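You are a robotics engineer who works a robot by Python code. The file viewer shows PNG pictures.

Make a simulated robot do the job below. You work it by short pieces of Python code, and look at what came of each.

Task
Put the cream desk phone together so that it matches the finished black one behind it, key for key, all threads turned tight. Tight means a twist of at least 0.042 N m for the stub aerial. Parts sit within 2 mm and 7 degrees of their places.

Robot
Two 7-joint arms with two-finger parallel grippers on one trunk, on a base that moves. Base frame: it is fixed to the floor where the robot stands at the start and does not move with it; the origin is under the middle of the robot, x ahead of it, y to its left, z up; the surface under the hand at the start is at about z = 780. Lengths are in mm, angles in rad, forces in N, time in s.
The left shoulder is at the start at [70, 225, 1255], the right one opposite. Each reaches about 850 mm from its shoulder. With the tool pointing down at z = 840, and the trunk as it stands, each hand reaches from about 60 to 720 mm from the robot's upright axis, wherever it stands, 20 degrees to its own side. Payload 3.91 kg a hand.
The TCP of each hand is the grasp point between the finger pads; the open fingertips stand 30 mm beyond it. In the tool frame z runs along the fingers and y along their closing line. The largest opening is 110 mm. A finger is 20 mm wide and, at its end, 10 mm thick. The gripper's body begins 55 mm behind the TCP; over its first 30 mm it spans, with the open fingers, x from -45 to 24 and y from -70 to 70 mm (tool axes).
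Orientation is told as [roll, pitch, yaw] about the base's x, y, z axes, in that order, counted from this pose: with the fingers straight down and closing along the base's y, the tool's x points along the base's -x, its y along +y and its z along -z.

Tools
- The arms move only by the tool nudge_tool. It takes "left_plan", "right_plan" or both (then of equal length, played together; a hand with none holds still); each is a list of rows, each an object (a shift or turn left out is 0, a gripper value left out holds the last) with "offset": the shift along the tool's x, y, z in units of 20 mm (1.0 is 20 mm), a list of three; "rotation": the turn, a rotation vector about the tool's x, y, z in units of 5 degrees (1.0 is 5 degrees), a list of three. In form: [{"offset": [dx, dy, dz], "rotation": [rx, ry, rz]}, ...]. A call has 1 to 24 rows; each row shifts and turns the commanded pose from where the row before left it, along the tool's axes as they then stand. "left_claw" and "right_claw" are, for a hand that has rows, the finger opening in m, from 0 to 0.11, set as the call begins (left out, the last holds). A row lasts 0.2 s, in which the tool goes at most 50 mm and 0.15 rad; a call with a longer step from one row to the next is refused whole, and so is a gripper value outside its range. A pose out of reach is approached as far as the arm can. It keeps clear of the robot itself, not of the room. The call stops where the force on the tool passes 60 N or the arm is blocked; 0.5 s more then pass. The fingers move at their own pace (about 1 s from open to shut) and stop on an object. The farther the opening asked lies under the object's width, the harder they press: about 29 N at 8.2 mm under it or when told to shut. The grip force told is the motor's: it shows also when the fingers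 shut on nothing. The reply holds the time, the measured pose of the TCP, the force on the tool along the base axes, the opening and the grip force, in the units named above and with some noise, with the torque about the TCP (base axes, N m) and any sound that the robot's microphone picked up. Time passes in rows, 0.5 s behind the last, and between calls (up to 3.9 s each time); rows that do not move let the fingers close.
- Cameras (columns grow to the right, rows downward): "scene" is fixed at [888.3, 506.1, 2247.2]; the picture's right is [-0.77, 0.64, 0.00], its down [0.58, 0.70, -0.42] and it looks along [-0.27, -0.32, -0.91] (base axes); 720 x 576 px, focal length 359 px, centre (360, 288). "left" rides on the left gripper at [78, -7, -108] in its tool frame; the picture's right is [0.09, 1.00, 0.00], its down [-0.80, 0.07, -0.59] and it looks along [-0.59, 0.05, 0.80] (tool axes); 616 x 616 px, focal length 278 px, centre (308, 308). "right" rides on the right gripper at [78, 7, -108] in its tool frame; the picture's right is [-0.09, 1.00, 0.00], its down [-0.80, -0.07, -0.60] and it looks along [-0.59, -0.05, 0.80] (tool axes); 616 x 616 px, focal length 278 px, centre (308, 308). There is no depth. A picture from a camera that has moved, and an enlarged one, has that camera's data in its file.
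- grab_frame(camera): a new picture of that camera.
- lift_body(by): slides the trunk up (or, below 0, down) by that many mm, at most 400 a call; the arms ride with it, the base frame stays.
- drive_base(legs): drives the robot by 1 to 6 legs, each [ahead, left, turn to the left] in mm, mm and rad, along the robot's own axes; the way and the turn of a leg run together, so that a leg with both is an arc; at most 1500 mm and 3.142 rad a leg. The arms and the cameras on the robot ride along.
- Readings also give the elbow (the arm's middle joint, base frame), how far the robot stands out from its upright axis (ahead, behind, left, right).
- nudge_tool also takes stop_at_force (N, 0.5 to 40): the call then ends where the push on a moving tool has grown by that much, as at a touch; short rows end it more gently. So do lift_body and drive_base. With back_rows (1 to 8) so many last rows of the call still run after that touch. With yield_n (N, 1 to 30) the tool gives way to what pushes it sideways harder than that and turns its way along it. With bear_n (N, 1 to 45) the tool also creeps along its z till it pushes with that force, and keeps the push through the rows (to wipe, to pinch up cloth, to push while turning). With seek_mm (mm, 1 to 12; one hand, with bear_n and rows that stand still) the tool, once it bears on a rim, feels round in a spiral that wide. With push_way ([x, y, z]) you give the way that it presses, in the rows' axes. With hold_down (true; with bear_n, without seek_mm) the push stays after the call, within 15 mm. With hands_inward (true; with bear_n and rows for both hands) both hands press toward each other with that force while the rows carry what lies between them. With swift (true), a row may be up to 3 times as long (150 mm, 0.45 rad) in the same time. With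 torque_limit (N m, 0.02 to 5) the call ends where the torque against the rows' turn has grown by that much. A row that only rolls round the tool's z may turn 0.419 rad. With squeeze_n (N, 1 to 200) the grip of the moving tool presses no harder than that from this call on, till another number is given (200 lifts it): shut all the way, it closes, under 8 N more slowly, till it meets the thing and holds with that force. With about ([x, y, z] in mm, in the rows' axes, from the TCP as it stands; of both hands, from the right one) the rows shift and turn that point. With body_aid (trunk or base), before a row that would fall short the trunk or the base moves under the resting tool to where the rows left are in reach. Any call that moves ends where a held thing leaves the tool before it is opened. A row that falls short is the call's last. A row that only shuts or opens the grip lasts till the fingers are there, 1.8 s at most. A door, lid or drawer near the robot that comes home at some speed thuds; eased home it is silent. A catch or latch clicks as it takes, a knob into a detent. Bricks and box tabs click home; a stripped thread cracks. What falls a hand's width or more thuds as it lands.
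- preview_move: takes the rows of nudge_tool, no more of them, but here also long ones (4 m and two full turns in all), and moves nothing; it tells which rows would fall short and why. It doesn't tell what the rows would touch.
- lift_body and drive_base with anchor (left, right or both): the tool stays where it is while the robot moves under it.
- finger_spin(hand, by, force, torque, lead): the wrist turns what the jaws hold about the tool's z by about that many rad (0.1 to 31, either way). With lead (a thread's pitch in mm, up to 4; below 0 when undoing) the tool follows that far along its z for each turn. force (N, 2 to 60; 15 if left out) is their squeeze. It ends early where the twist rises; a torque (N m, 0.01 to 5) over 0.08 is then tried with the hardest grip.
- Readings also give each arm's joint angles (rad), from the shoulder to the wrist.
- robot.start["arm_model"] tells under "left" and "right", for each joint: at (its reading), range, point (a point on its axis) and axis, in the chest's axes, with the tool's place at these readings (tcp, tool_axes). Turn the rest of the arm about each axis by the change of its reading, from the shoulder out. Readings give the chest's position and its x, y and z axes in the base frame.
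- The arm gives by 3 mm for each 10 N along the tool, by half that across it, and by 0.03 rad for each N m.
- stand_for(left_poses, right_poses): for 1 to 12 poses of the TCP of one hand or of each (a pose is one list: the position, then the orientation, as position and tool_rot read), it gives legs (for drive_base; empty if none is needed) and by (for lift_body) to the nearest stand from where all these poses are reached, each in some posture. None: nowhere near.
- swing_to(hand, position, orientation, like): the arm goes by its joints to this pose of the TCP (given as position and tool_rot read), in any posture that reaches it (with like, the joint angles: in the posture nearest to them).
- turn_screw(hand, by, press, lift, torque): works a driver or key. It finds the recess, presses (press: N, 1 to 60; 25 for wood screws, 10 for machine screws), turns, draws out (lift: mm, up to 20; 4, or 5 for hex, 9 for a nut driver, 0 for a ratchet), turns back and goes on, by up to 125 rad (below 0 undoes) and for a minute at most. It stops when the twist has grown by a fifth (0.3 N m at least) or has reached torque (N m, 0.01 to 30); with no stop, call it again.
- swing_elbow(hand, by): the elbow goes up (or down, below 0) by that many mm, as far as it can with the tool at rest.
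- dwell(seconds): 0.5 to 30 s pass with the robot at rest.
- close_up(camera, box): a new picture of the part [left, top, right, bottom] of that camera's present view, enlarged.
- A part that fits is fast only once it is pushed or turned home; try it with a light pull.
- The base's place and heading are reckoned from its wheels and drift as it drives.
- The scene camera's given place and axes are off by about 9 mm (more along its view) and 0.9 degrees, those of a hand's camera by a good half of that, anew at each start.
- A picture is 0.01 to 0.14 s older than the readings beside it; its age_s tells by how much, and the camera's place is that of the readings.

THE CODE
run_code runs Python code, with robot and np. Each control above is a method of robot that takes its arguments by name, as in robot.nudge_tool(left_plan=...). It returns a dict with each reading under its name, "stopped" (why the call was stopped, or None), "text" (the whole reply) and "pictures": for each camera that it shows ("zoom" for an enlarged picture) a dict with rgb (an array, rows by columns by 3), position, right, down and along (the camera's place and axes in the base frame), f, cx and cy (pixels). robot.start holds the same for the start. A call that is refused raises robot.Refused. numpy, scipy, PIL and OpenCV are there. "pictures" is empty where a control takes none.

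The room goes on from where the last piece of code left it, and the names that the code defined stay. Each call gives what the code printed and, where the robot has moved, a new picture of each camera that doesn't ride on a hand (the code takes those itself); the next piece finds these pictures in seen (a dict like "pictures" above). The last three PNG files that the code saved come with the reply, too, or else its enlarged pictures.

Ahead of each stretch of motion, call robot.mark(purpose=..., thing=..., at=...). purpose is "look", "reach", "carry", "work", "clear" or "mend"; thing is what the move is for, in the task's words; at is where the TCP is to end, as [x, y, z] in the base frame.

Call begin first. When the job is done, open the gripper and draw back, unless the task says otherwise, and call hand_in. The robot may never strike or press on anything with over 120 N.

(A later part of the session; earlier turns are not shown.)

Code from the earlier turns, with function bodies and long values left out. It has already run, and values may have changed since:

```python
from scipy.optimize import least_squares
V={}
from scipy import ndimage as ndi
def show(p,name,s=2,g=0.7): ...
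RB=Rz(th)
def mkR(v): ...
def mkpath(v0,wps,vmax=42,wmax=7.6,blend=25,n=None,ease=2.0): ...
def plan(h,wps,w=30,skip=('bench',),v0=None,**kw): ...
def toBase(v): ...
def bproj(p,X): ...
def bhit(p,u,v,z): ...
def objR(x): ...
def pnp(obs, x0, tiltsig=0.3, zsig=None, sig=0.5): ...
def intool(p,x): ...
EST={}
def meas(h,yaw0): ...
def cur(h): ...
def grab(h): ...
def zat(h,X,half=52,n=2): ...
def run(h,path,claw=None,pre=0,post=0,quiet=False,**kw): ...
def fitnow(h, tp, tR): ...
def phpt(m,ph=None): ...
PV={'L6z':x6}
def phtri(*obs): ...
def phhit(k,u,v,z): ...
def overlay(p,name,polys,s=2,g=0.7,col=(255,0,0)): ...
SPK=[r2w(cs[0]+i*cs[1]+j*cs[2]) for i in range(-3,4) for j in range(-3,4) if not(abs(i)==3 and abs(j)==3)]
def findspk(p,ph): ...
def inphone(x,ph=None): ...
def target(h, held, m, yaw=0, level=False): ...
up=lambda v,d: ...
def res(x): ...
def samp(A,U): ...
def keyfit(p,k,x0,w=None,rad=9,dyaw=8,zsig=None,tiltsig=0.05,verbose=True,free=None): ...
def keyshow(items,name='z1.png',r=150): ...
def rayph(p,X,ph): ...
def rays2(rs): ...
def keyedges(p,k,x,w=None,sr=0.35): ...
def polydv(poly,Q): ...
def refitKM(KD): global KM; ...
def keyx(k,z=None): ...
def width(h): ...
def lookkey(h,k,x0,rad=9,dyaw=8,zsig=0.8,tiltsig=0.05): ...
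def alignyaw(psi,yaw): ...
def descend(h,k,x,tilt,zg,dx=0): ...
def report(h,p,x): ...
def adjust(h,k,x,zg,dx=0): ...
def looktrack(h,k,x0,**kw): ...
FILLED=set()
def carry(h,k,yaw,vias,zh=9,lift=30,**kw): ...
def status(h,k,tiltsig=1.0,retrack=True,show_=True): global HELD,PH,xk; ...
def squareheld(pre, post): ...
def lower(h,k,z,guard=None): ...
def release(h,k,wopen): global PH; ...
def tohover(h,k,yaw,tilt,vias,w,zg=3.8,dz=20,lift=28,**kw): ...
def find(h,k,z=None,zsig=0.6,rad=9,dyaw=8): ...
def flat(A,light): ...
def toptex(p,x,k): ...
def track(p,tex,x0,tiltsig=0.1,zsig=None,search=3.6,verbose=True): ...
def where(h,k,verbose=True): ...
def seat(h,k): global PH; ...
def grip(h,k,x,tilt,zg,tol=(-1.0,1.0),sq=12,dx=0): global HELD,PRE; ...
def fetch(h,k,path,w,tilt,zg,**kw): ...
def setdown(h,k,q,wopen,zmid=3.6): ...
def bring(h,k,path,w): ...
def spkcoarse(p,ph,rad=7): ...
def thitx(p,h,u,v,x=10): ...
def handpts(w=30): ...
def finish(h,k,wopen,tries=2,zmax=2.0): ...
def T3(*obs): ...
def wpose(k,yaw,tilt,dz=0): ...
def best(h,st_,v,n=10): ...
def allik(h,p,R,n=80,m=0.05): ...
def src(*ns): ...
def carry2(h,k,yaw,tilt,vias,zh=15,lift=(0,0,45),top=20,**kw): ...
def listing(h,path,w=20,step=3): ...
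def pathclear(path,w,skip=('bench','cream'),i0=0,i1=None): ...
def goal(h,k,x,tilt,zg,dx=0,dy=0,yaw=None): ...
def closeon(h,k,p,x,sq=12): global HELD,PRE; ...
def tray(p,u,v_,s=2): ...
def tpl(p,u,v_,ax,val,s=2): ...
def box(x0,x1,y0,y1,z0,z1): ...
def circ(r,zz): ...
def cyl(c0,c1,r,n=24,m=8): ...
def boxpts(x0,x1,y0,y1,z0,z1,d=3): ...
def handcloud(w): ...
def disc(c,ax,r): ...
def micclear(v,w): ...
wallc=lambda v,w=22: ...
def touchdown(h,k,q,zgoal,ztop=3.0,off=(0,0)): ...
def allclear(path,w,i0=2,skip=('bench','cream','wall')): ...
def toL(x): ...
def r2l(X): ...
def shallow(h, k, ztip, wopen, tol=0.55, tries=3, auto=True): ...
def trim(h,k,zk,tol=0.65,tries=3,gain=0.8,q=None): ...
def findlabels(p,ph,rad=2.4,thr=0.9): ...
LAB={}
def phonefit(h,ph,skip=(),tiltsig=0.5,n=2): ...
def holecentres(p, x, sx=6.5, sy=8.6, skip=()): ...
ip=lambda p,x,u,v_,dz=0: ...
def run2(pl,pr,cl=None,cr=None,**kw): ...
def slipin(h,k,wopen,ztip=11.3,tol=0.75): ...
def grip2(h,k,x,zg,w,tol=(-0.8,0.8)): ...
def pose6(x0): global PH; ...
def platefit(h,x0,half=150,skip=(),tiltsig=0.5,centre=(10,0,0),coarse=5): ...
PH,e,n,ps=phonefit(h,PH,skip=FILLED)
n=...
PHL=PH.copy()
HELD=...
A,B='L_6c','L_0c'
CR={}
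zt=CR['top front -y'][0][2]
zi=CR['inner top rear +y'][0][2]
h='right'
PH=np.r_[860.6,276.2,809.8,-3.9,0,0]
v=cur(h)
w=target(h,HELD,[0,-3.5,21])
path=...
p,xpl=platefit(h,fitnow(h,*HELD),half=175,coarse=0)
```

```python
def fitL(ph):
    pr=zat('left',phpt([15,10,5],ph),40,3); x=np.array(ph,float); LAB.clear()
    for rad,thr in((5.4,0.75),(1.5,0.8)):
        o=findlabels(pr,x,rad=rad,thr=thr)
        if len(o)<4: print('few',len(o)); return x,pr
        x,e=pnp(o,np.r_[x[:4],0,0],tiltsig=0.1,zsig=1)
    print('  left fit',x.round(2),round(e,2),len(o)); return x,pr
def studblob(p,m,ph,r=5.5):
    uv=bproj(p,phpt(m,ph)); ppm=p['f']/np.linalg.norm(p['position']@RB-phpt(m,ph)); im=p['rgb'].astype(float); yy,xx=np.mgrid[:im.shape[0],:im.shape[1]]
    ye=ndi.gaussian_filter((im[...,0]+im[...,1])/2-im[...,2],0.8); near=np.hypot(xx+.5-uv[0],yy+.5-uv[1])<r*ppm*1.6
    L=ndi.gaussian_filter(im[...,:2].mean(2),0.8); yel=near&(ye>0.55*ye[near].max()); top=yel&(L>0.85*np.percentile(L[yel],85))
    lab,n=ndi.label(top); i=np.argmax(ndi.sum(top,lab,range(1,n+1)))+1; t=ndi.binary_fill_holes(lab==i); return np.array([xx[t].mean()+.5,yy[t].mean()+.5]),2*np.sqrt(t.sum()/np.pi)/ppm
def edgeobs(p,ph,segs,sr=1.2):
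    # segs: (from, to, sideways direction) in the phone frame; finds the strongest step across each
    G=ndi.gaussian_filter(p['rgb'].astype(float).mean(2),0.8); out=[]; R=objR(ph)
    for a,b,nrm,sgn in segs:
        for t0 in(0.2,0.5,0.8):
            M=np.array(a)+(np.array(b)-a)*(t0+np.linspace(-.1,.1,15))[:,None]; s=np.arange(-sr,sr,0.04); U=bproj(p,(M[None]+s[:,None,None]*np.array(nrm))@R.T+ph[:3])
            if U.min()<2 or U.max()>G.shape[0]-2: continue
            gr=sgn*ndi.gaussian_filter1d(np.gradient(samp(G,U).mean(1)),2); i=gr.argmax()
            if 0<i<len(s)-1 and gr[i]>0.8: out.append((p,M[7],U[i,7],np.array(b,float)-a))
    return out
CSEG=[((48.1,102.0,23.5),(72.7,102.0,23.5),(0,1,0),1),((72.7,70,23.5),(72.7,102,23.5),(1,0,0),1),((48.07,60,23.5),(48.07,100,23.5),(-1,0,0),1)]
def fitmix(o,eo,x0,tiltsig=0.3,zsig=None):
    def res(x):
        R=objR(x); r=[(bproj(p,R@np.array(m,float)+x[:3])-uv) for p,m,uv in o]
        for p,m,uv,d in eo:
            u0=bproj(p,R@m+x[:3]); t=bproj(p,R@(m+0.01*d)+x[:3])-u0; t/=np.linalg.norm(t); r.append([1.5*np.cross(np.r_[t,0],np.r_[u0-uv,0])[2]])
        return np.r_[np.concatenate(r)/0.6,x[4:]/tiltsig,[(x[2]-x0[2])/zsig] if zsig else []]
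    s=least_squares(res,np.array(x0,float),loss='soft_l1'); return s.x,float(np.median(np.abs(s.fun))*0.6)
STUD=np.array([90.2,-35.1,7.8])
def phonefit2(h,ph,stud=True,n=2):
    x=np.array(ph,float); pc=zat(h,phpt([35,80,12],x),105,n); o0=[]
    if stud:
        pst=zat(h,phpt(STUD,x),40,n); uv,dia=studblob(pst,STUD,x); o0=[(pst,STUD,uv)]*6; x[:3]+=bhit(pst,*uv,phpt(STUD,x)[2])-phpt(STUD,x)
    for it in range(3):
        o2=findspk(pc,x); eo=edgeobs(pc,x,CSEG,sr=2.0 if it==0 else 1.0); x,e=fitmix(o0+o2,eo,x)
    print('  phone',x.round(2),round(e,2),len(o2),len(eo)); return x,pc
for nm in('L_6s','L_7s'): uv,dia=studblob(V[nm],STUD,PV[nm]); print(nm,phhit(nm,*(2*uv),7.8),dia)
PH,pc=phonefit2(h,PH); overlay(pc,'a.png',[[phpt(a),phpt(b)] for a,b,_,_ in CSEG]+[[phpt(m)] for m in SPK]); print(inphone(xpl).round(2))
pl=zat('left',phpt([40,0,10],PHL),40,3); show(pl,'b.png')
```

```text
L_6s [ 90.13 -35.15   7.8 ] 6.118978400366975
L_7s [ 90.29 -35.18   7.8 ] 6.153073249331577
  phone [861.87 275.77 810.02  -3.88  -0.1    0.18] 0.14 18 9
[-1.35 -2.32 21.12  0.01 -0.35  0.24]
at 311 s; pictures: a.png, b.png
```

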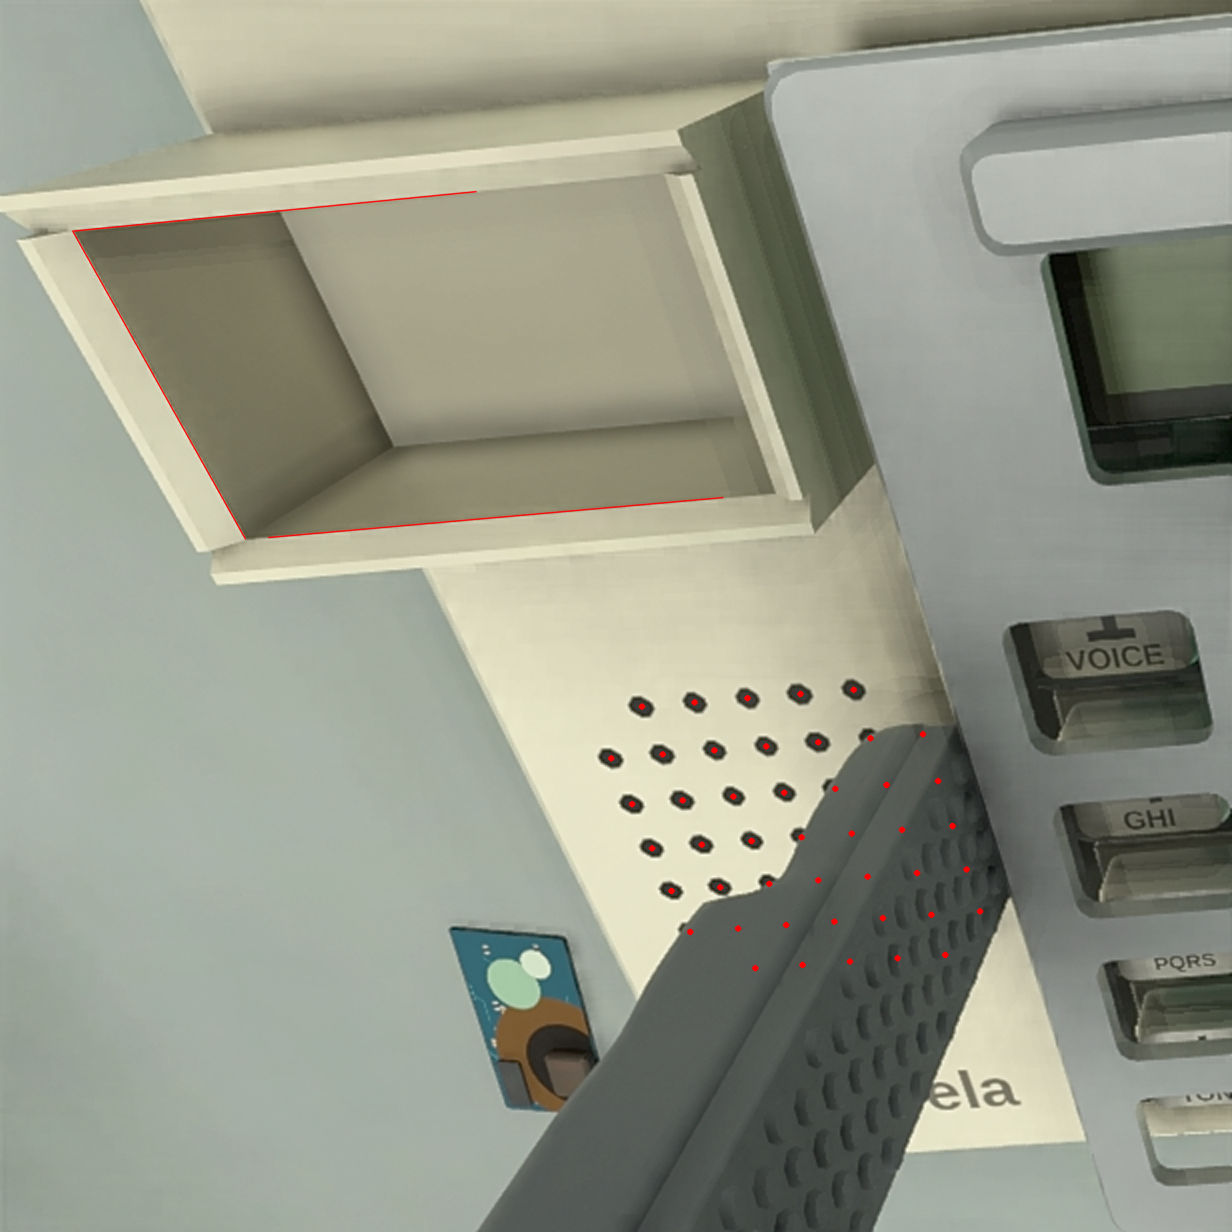

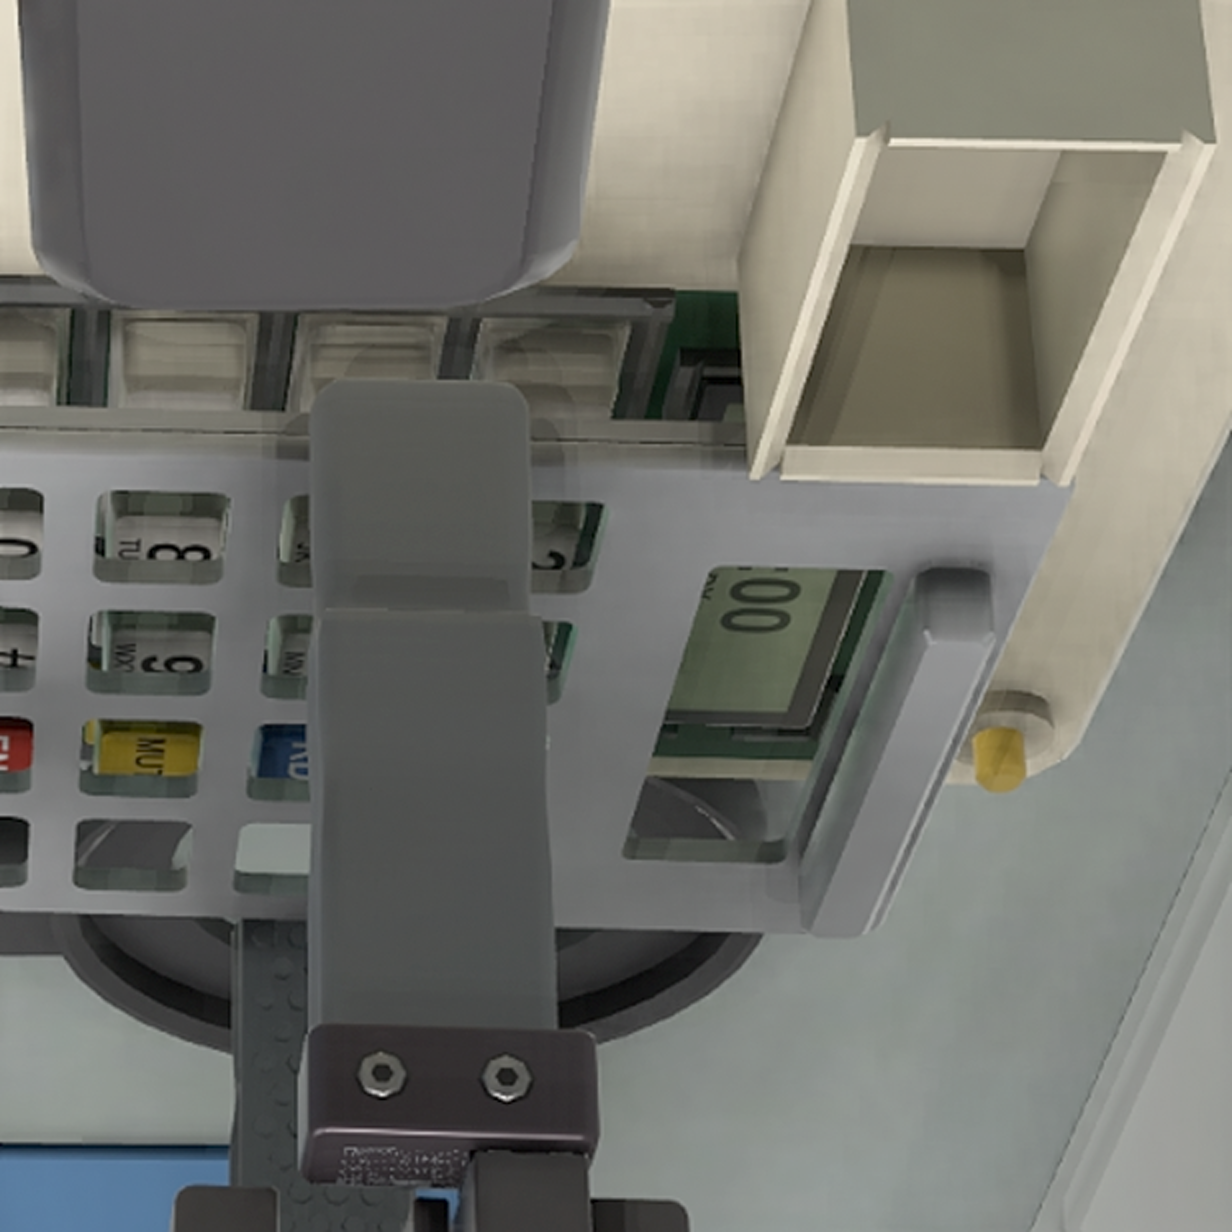

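```python
HELD=intool(p,xpl)
def plstat():
    global PH,xpl
    PH,pc=phonefit2(h,PH); xpl=fitnow(h,*HELD); q=inphone(xpl); print('  plate in phone',q.round(2)); return q
def plmove(m,n=None,**kw):
    v=cur(h); w=target(h,HELD,m)
    if abs(w[3]-v[3])<0.25: w[3]=v[3]
    print('  move',(w-v)[:4].round(2)); dz=v[2]-w[2]
    return run(h,mkpath(v,[np.r_[w[:2],w[2]+0.5*dz,w[3:]],w] if dz>3 else [w],vmax=4,blend=1.5,n=n),post=2,quiet=True,**kw)
r=plmove([0,0,14.8]); print(r[h+'_mean force']); q=plstat()
p=zat(h,phpt([10,0,12]),130,3); show(p,'a.png')
```

```text
move [ 1.52  2.25 -6.31  0.  ]
[-0.12, 0.14, -0.4]
  phone [861.15 277.45 810.68  -3.89  -0.12   0.2 ] 0.12 17 9
  plate in phone [ 0.78 -1.84 13.92  0.01 -0.35  0.24]
at 313 s; pictures: scene, a.png
```

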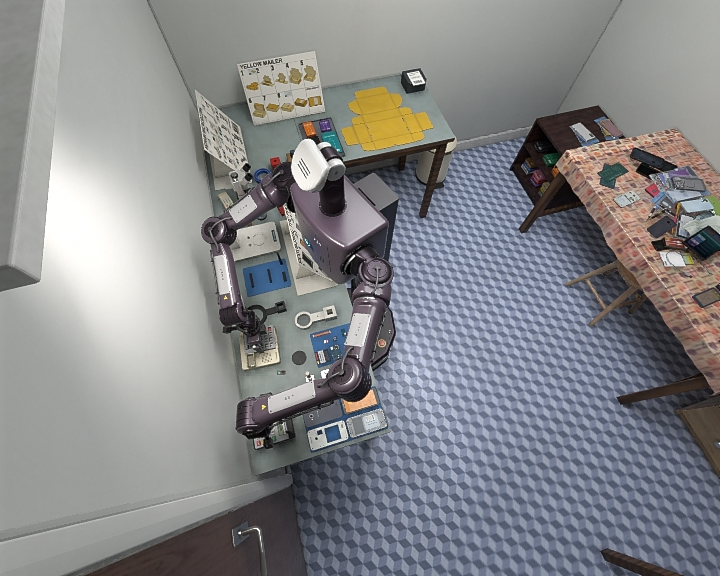

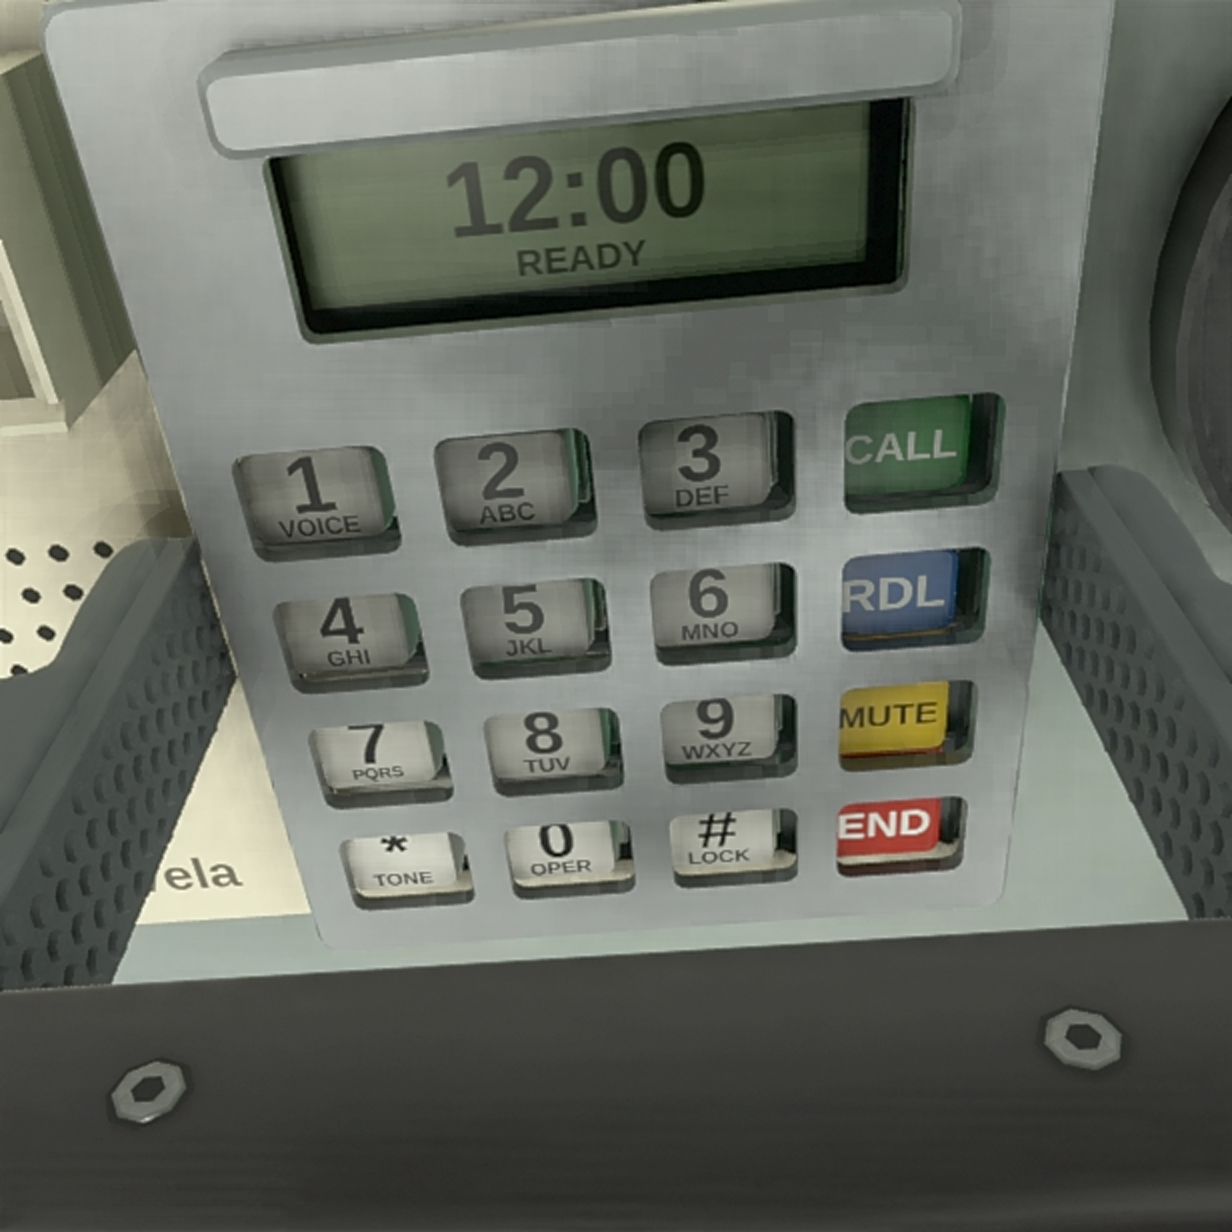

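```python
def labcheck():
    p=zat(h,phpt([0,0,10]),100,3); LAB.clear(); findlabels(p,PH,rad=1.2,thr=0.7); d=np.array([a[0][:2] for a in LAB.values()]); print('  legends',len(d),np.median(d,0).round(2),d.std(0).round(2)); return p
labcheck()
r=plmove([0.1,-0.15,14.1]); print(r[h+'_mean force']); q=plstat(); p=labcheck(); show(p,'a.png')
```

```text
legends 16 [0.1  0.05] [0.06 0.07]
  move [-0.57  1.73  0.18  0.  ]
[0.02, 0.23, -0.45]
  phone [860.9  277.12 809.99  -3.9   -0.11   0.23] 0.09 13 9
  plate in phone [ 0.28  0.   14.87  0.02 -0.36  0.21]
  legends 14 [0.1  0.05] [0.05 0.08]
at 314 s; pictures: scene, a.png
```

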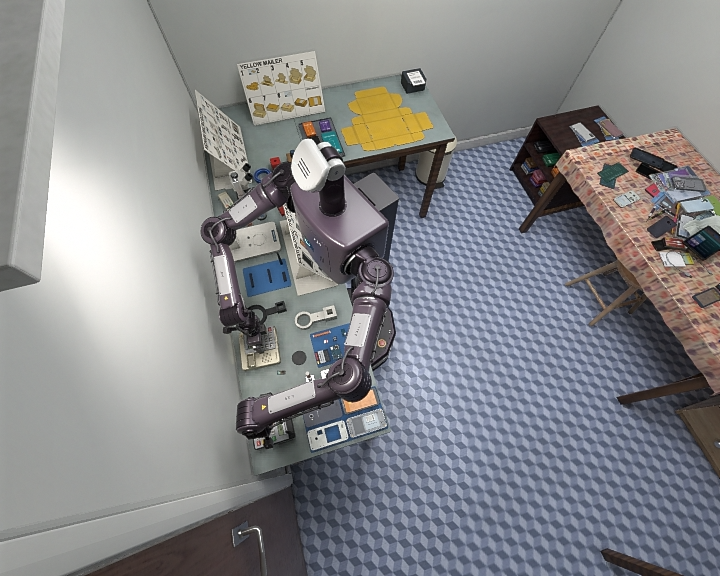

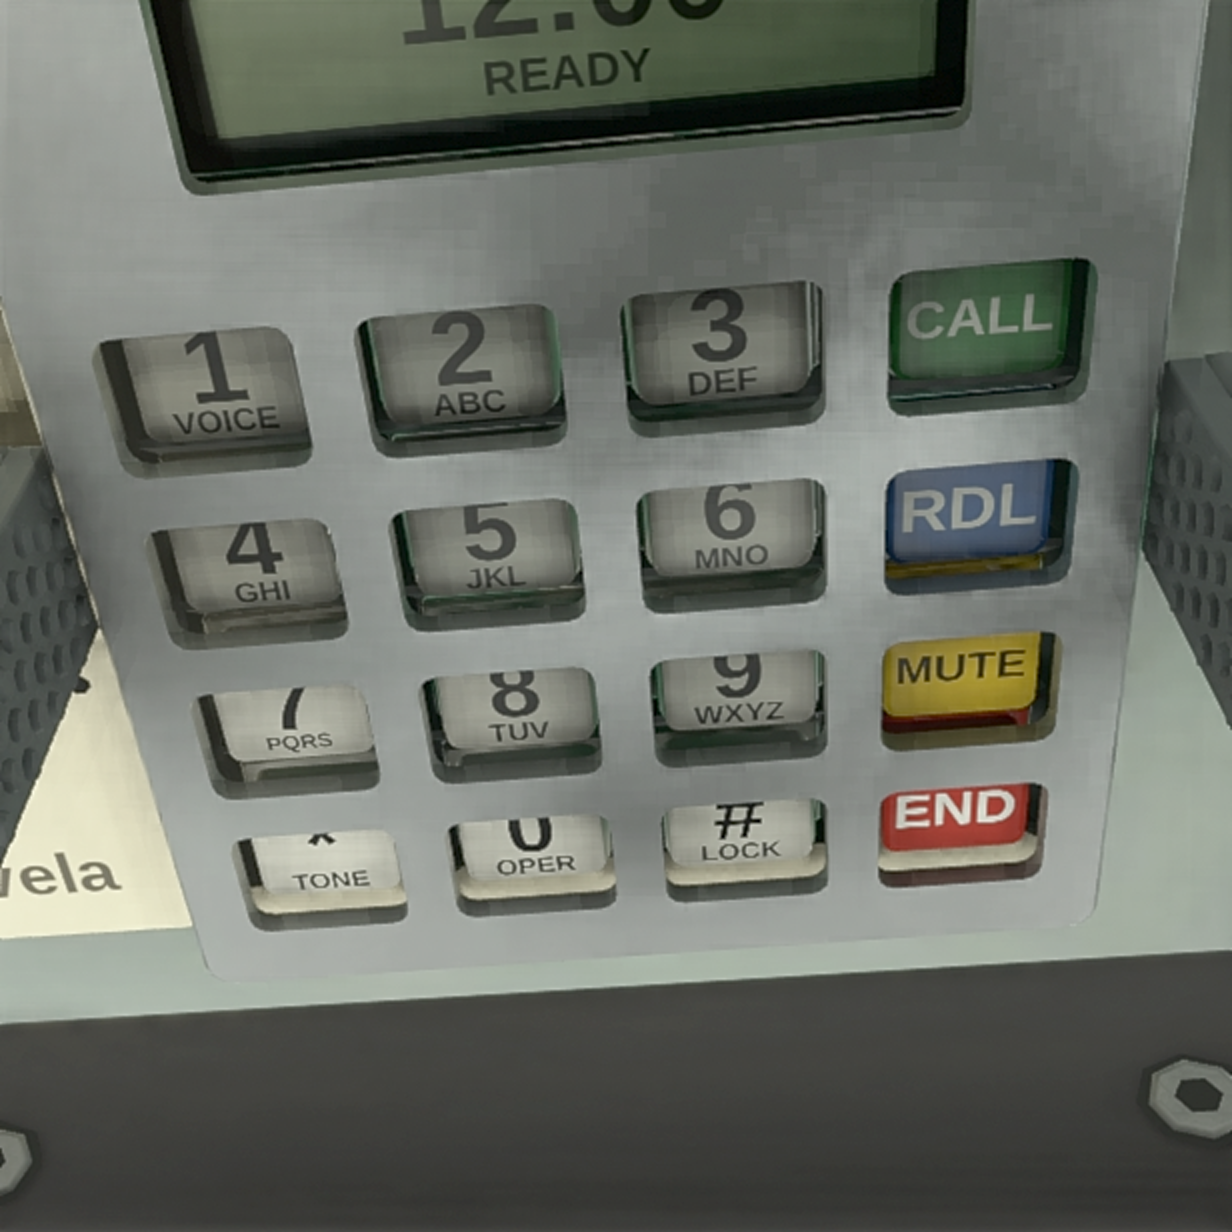

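```python
robot.mark(purpose='work',thing='face plate',at=toBase(target(h,HELD,[0,0,5.8])))
v=cur(h); w=target(h,HELD,[0.1,0,10.3]); w[3]=v[3]; print((w-v).round(2))
r=run(h,np.array([v+(w-v)*t for t in np.linspace(0,1,5)]),post=2,stop_at_force=3,quiet=True); print(r['stopped'],r.get(h+'_mean force',r[h+'_force']))
q=plstat(); p=labcheck(); show(p,'a.png')
```

```text
[-0.17  0.02 -4.57  0.    0.    0.  ]
stopped in row 4 (right hand): the force on the tool changed by as much as was asked; the commanded pose now lies on the row's line, as far along as the tool got [0.4, -0.3, -1.4]
  phone [860.89 275.85 810.73  -3.92  -0.12   0.27] 0.1 13 9
  plate in phone [ 0.56  0.07 12.87  0.02 -0.34  0.22]
  legends 16 [0.12 0.05] [0.08 0.08]
at 315 s; pictures: scene, a.png
```

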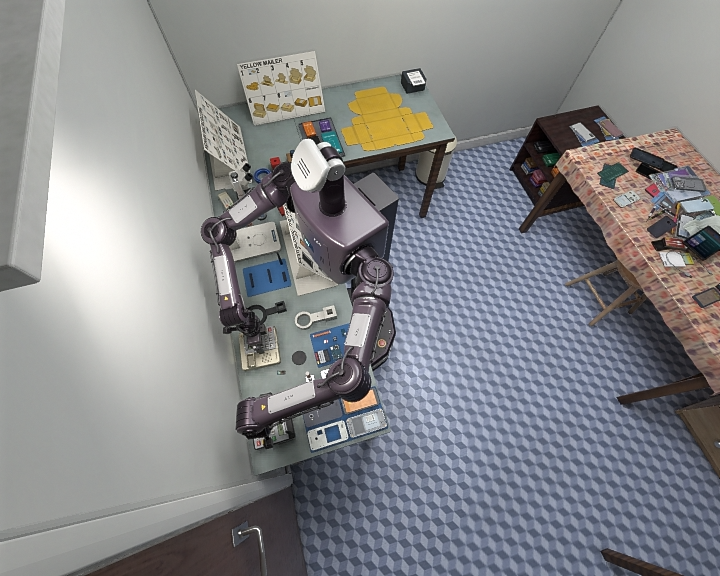

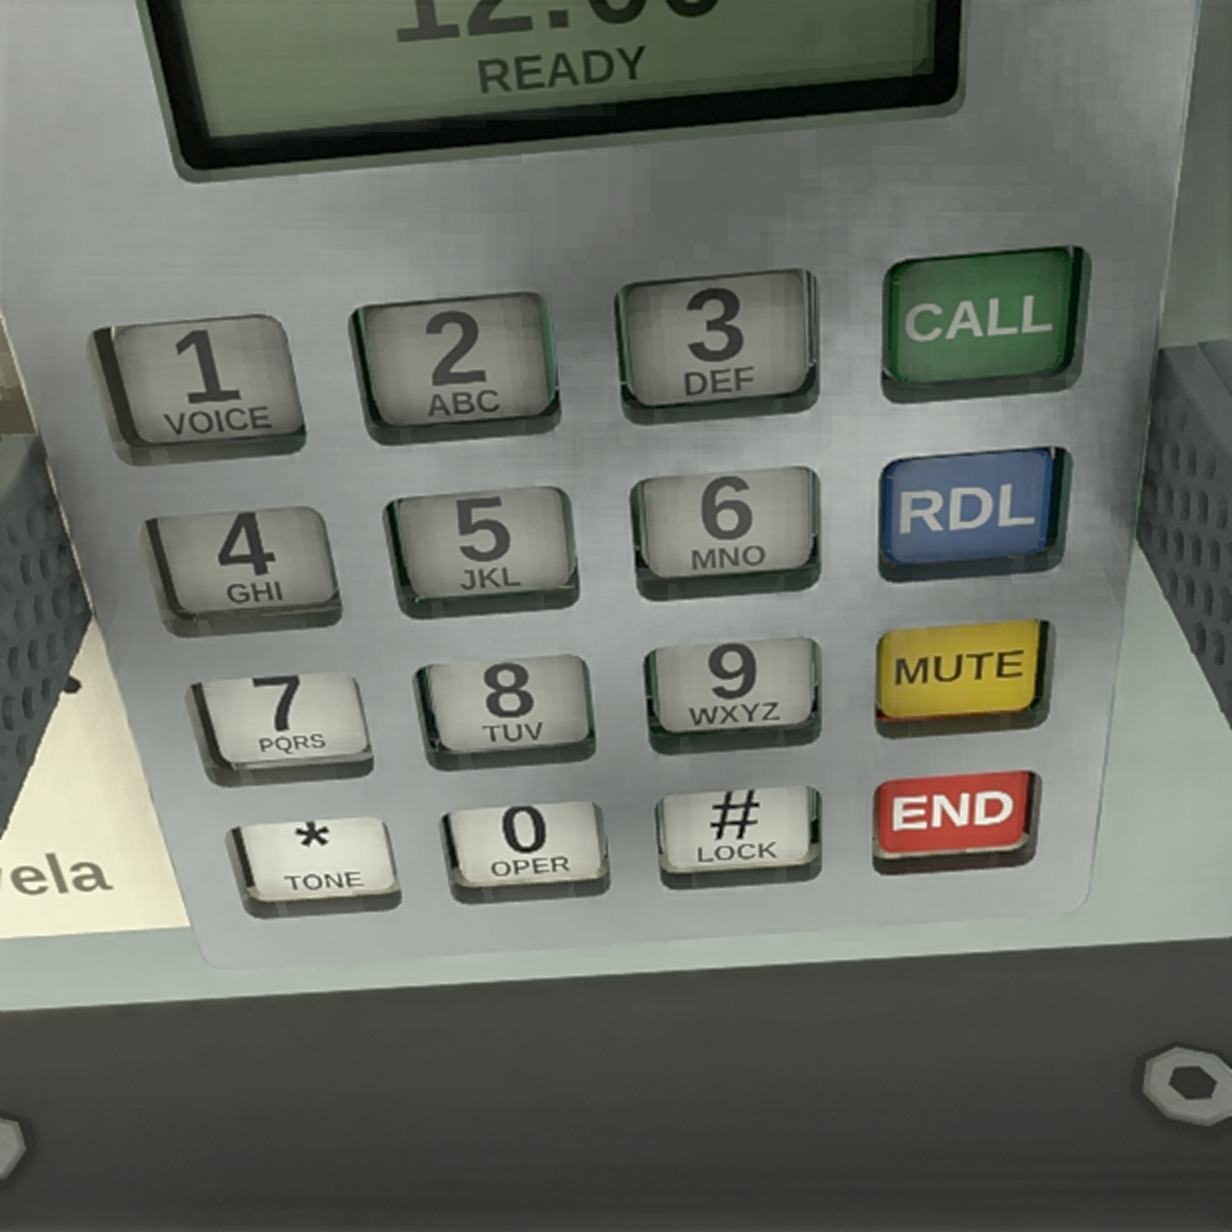

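```python
r=plmove([0.15,0,13.0]); q=plstat(); print(r[h+'_mean force'])
if abs(q[0]-0.15)<0.35 and abs(q[1])<0.35:
    v=cur(h); r=run(h,np.array([v,up(v,-1.0),up(v,-2.0)]),post=2,quiet=True); print(r[h+'_mean force'],r[h+'_torque']); q=plstat()
p=labcheck(); show(p,'a.png')
```

```text
move [-0.41 -0.04  0.13  0.  ]
  phone [861.33 276.21 810.59  -3.9   -0.12   0.26] 0.09 14 9
  plate in phone [-0.26 -0.41 12.96  0.   -0.34  0.23]
[-0.3, -0.25, -0.3]
  legends 16 [0.1  0.05] [0.07 0.08]
at 316 s; pictures: scene, a.png
```

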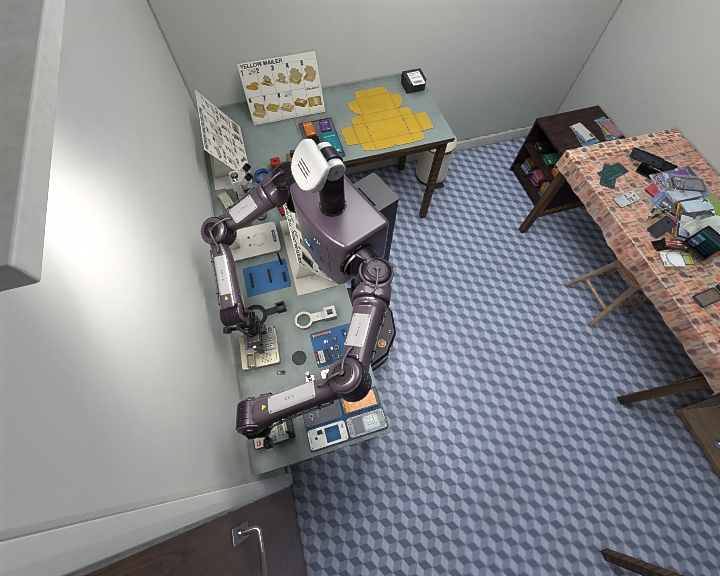

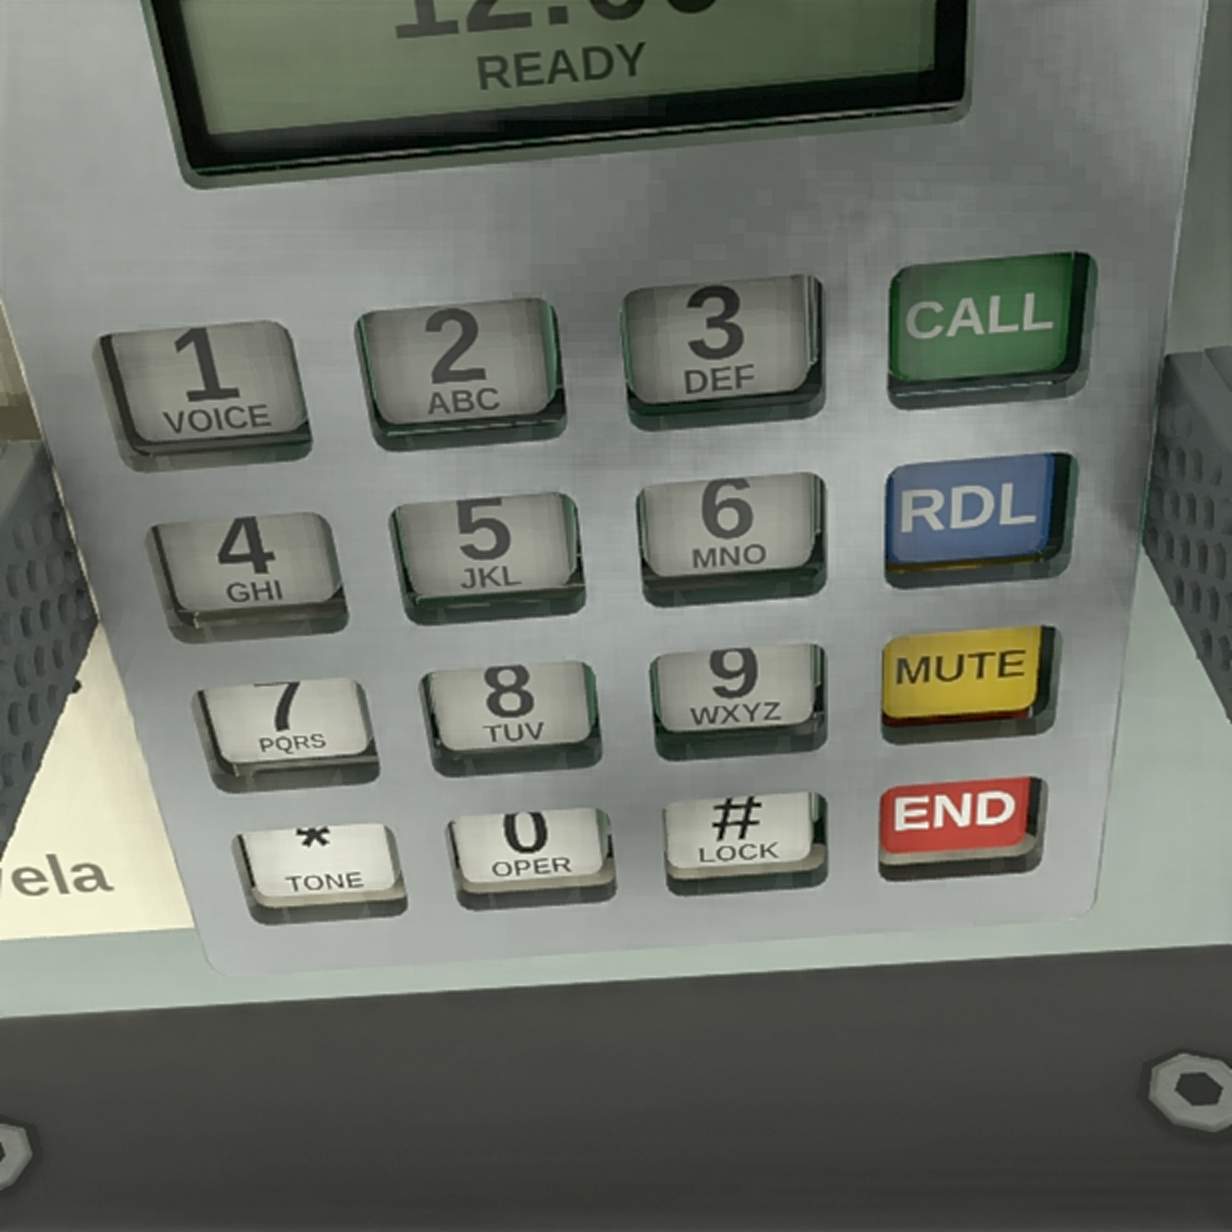

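```python
v=cur(h); d=objR(PH)@np.array([0.15,0.3,0]); r=run(h,np.array([v,v+np.r_[d[:2],-0.5,0,0,0],v+np.r_[d[:2],-2.0,0,0,0]]),post=2,quiet=True); print(r[h+'_mean force'],r[h+'_torque']); q=plstat()
p=labcheck(); show(p,'a.png')
```

```text
[-0.11, -0.34, 3.23] [0.03, 0.11, 0.07]
  phone [861.84 275.62 808.87  -3.94  -0.19   0.28] 0.08 15 9
  plate in phone [-0.85  0.56 12.81  0.05 -0.26  0.2 ]
  legends 16 [0.12 0.05] [0.14 0.13]
at 317 s; pictures: scene, a.png
```

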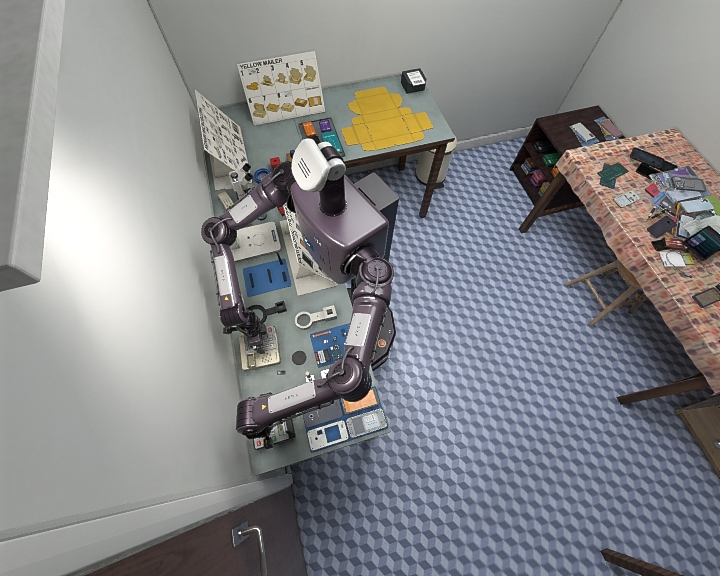

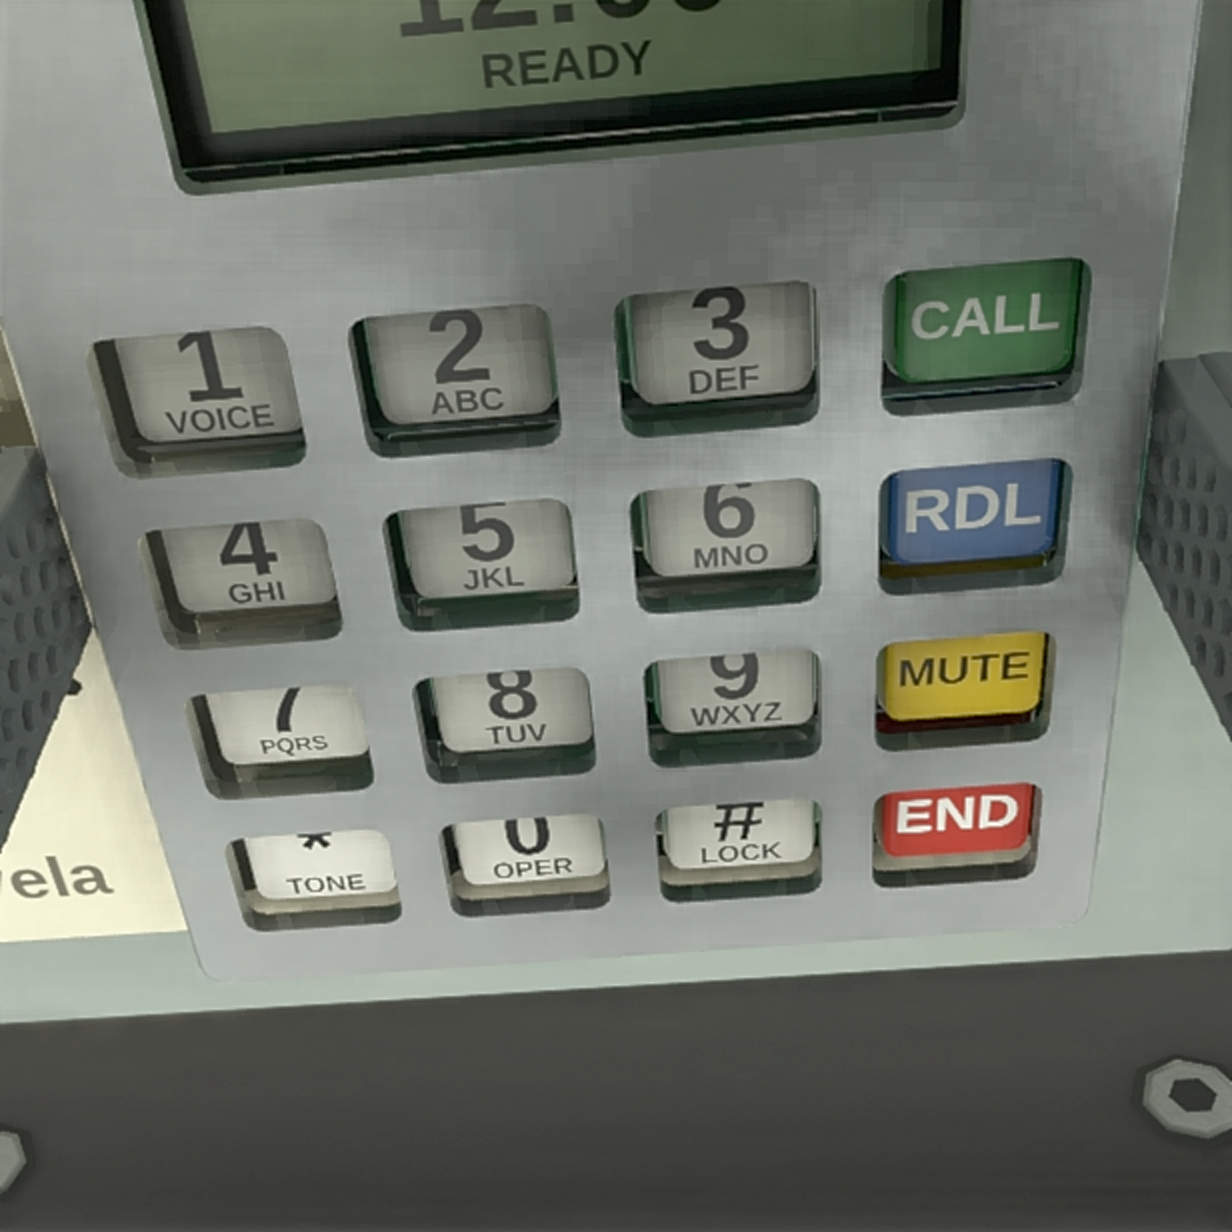

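```python
q=plstat(); print(cur(h).round(2), meas(h,176).round(2)); p=labcheck(); show(p,'pl_now.png') if 'show' in globals() else None
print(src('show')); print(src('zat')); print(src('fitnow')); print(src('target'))
```

```text
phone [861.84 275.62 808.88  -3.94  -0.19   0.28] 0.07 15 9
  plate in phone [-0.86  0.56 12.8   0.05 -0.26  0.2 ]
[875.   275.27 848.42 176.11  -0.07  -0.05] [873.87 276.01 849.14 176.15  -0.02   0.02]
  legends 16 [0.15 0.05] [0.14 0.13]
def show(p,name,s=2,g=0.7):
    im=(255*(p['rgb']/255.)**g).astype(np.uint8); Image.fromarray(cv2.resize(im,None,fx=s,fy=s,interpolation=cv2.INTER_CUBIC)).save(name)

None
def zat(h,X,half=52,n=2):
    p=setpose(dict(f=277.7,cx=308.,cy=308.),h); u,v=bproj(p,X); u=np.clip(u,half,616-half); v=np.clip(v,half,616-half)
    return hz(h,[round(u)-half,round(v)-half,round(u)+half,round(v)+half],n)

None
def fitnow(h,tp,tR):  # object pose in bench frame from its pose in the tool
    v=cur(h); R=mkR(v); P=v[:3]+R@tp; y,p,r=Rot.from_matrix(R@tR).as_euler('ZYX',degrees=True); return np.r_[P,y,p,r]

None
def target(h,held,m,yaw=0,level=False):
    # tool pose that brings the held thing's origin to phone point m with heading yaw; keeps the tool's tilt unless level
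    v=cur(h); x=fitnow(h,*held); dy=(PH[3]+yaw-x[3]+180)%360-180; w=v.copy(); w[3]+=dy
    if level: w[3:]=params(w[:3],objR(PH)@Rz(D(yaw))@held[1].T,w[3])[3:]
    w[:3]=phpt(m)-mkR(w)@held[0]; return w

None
at 317 s; pictures: pl_now.png
```

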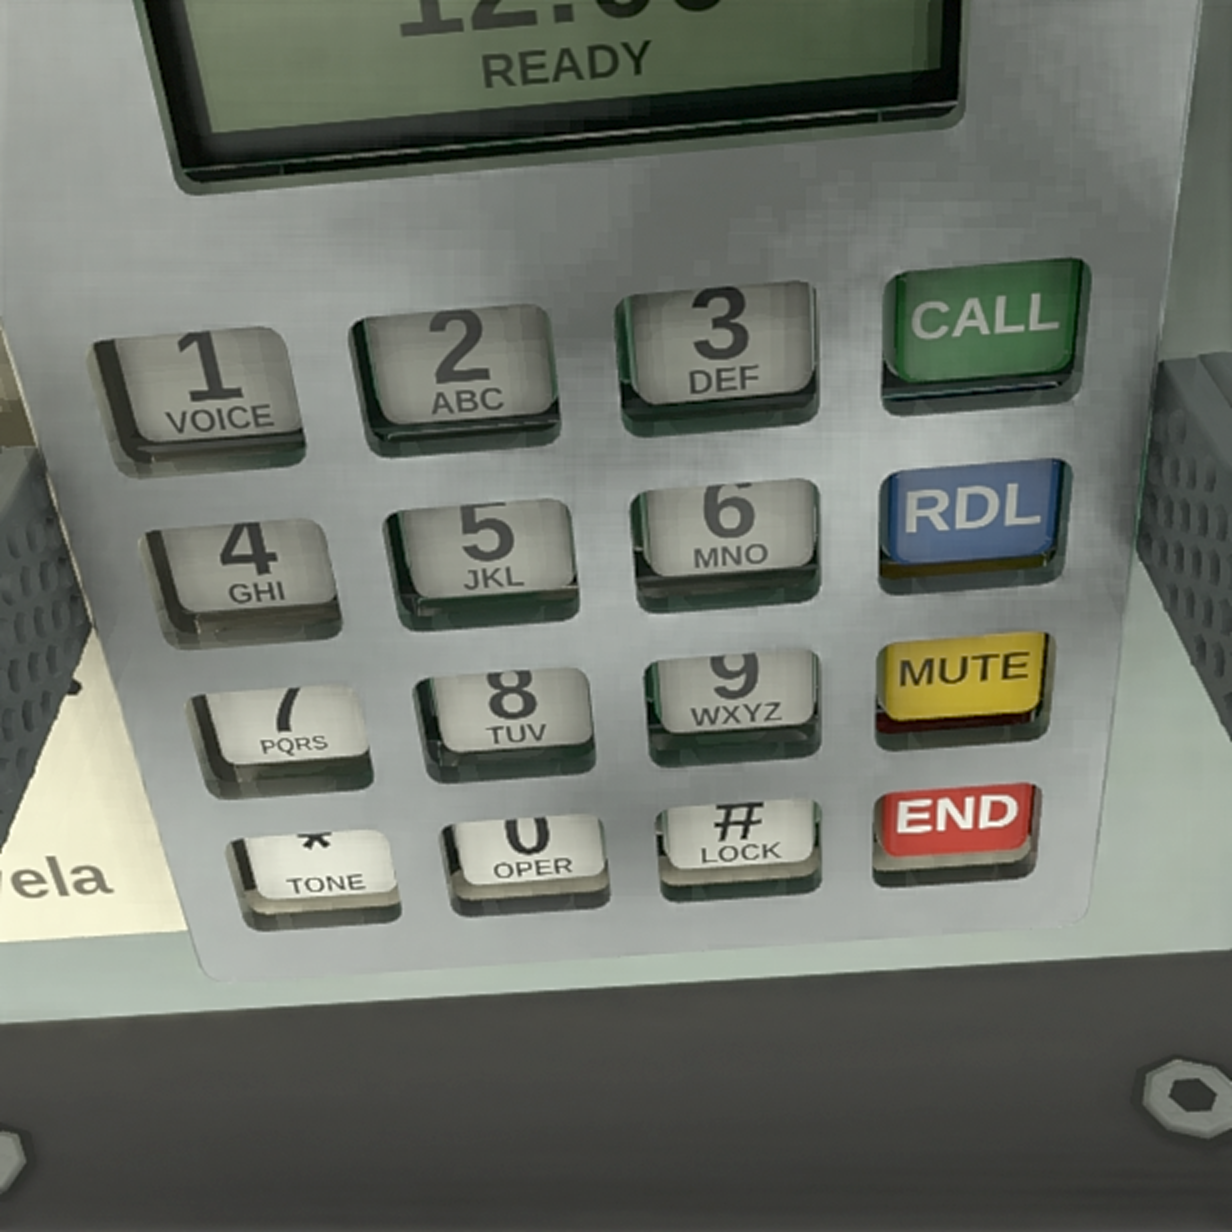

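```python
robot.mark(purpose='work',thing='face plate',at=[float(x) for x in toBase(target(h,HELD,[0.15,0.05,5.8]))[:3]])
z0=cur(h)[2]
r=plmove([0.15,0.05,13.6],n=3); print(r[h+'_mean force'],r['stopped']); EST[h][2]=z0
q=plstat(); p=labcheck(); show(p,'pl_now.png')
```

```text
move [ 0.97 -0.59  0.8   0.  ]
[0.08, 0.12, -0.59] None
  phone [861.5  276.1  809.88  -3.89  -0.11   0.24] 0.08 13 9
  plate in phone [ 0.24 -0.34 11.8  -0.   -0.34  0.24]
  legends 16 [0.12 0.05] [0.11 0.07]
at 318 s; pictures: scene, pl_now.png
```

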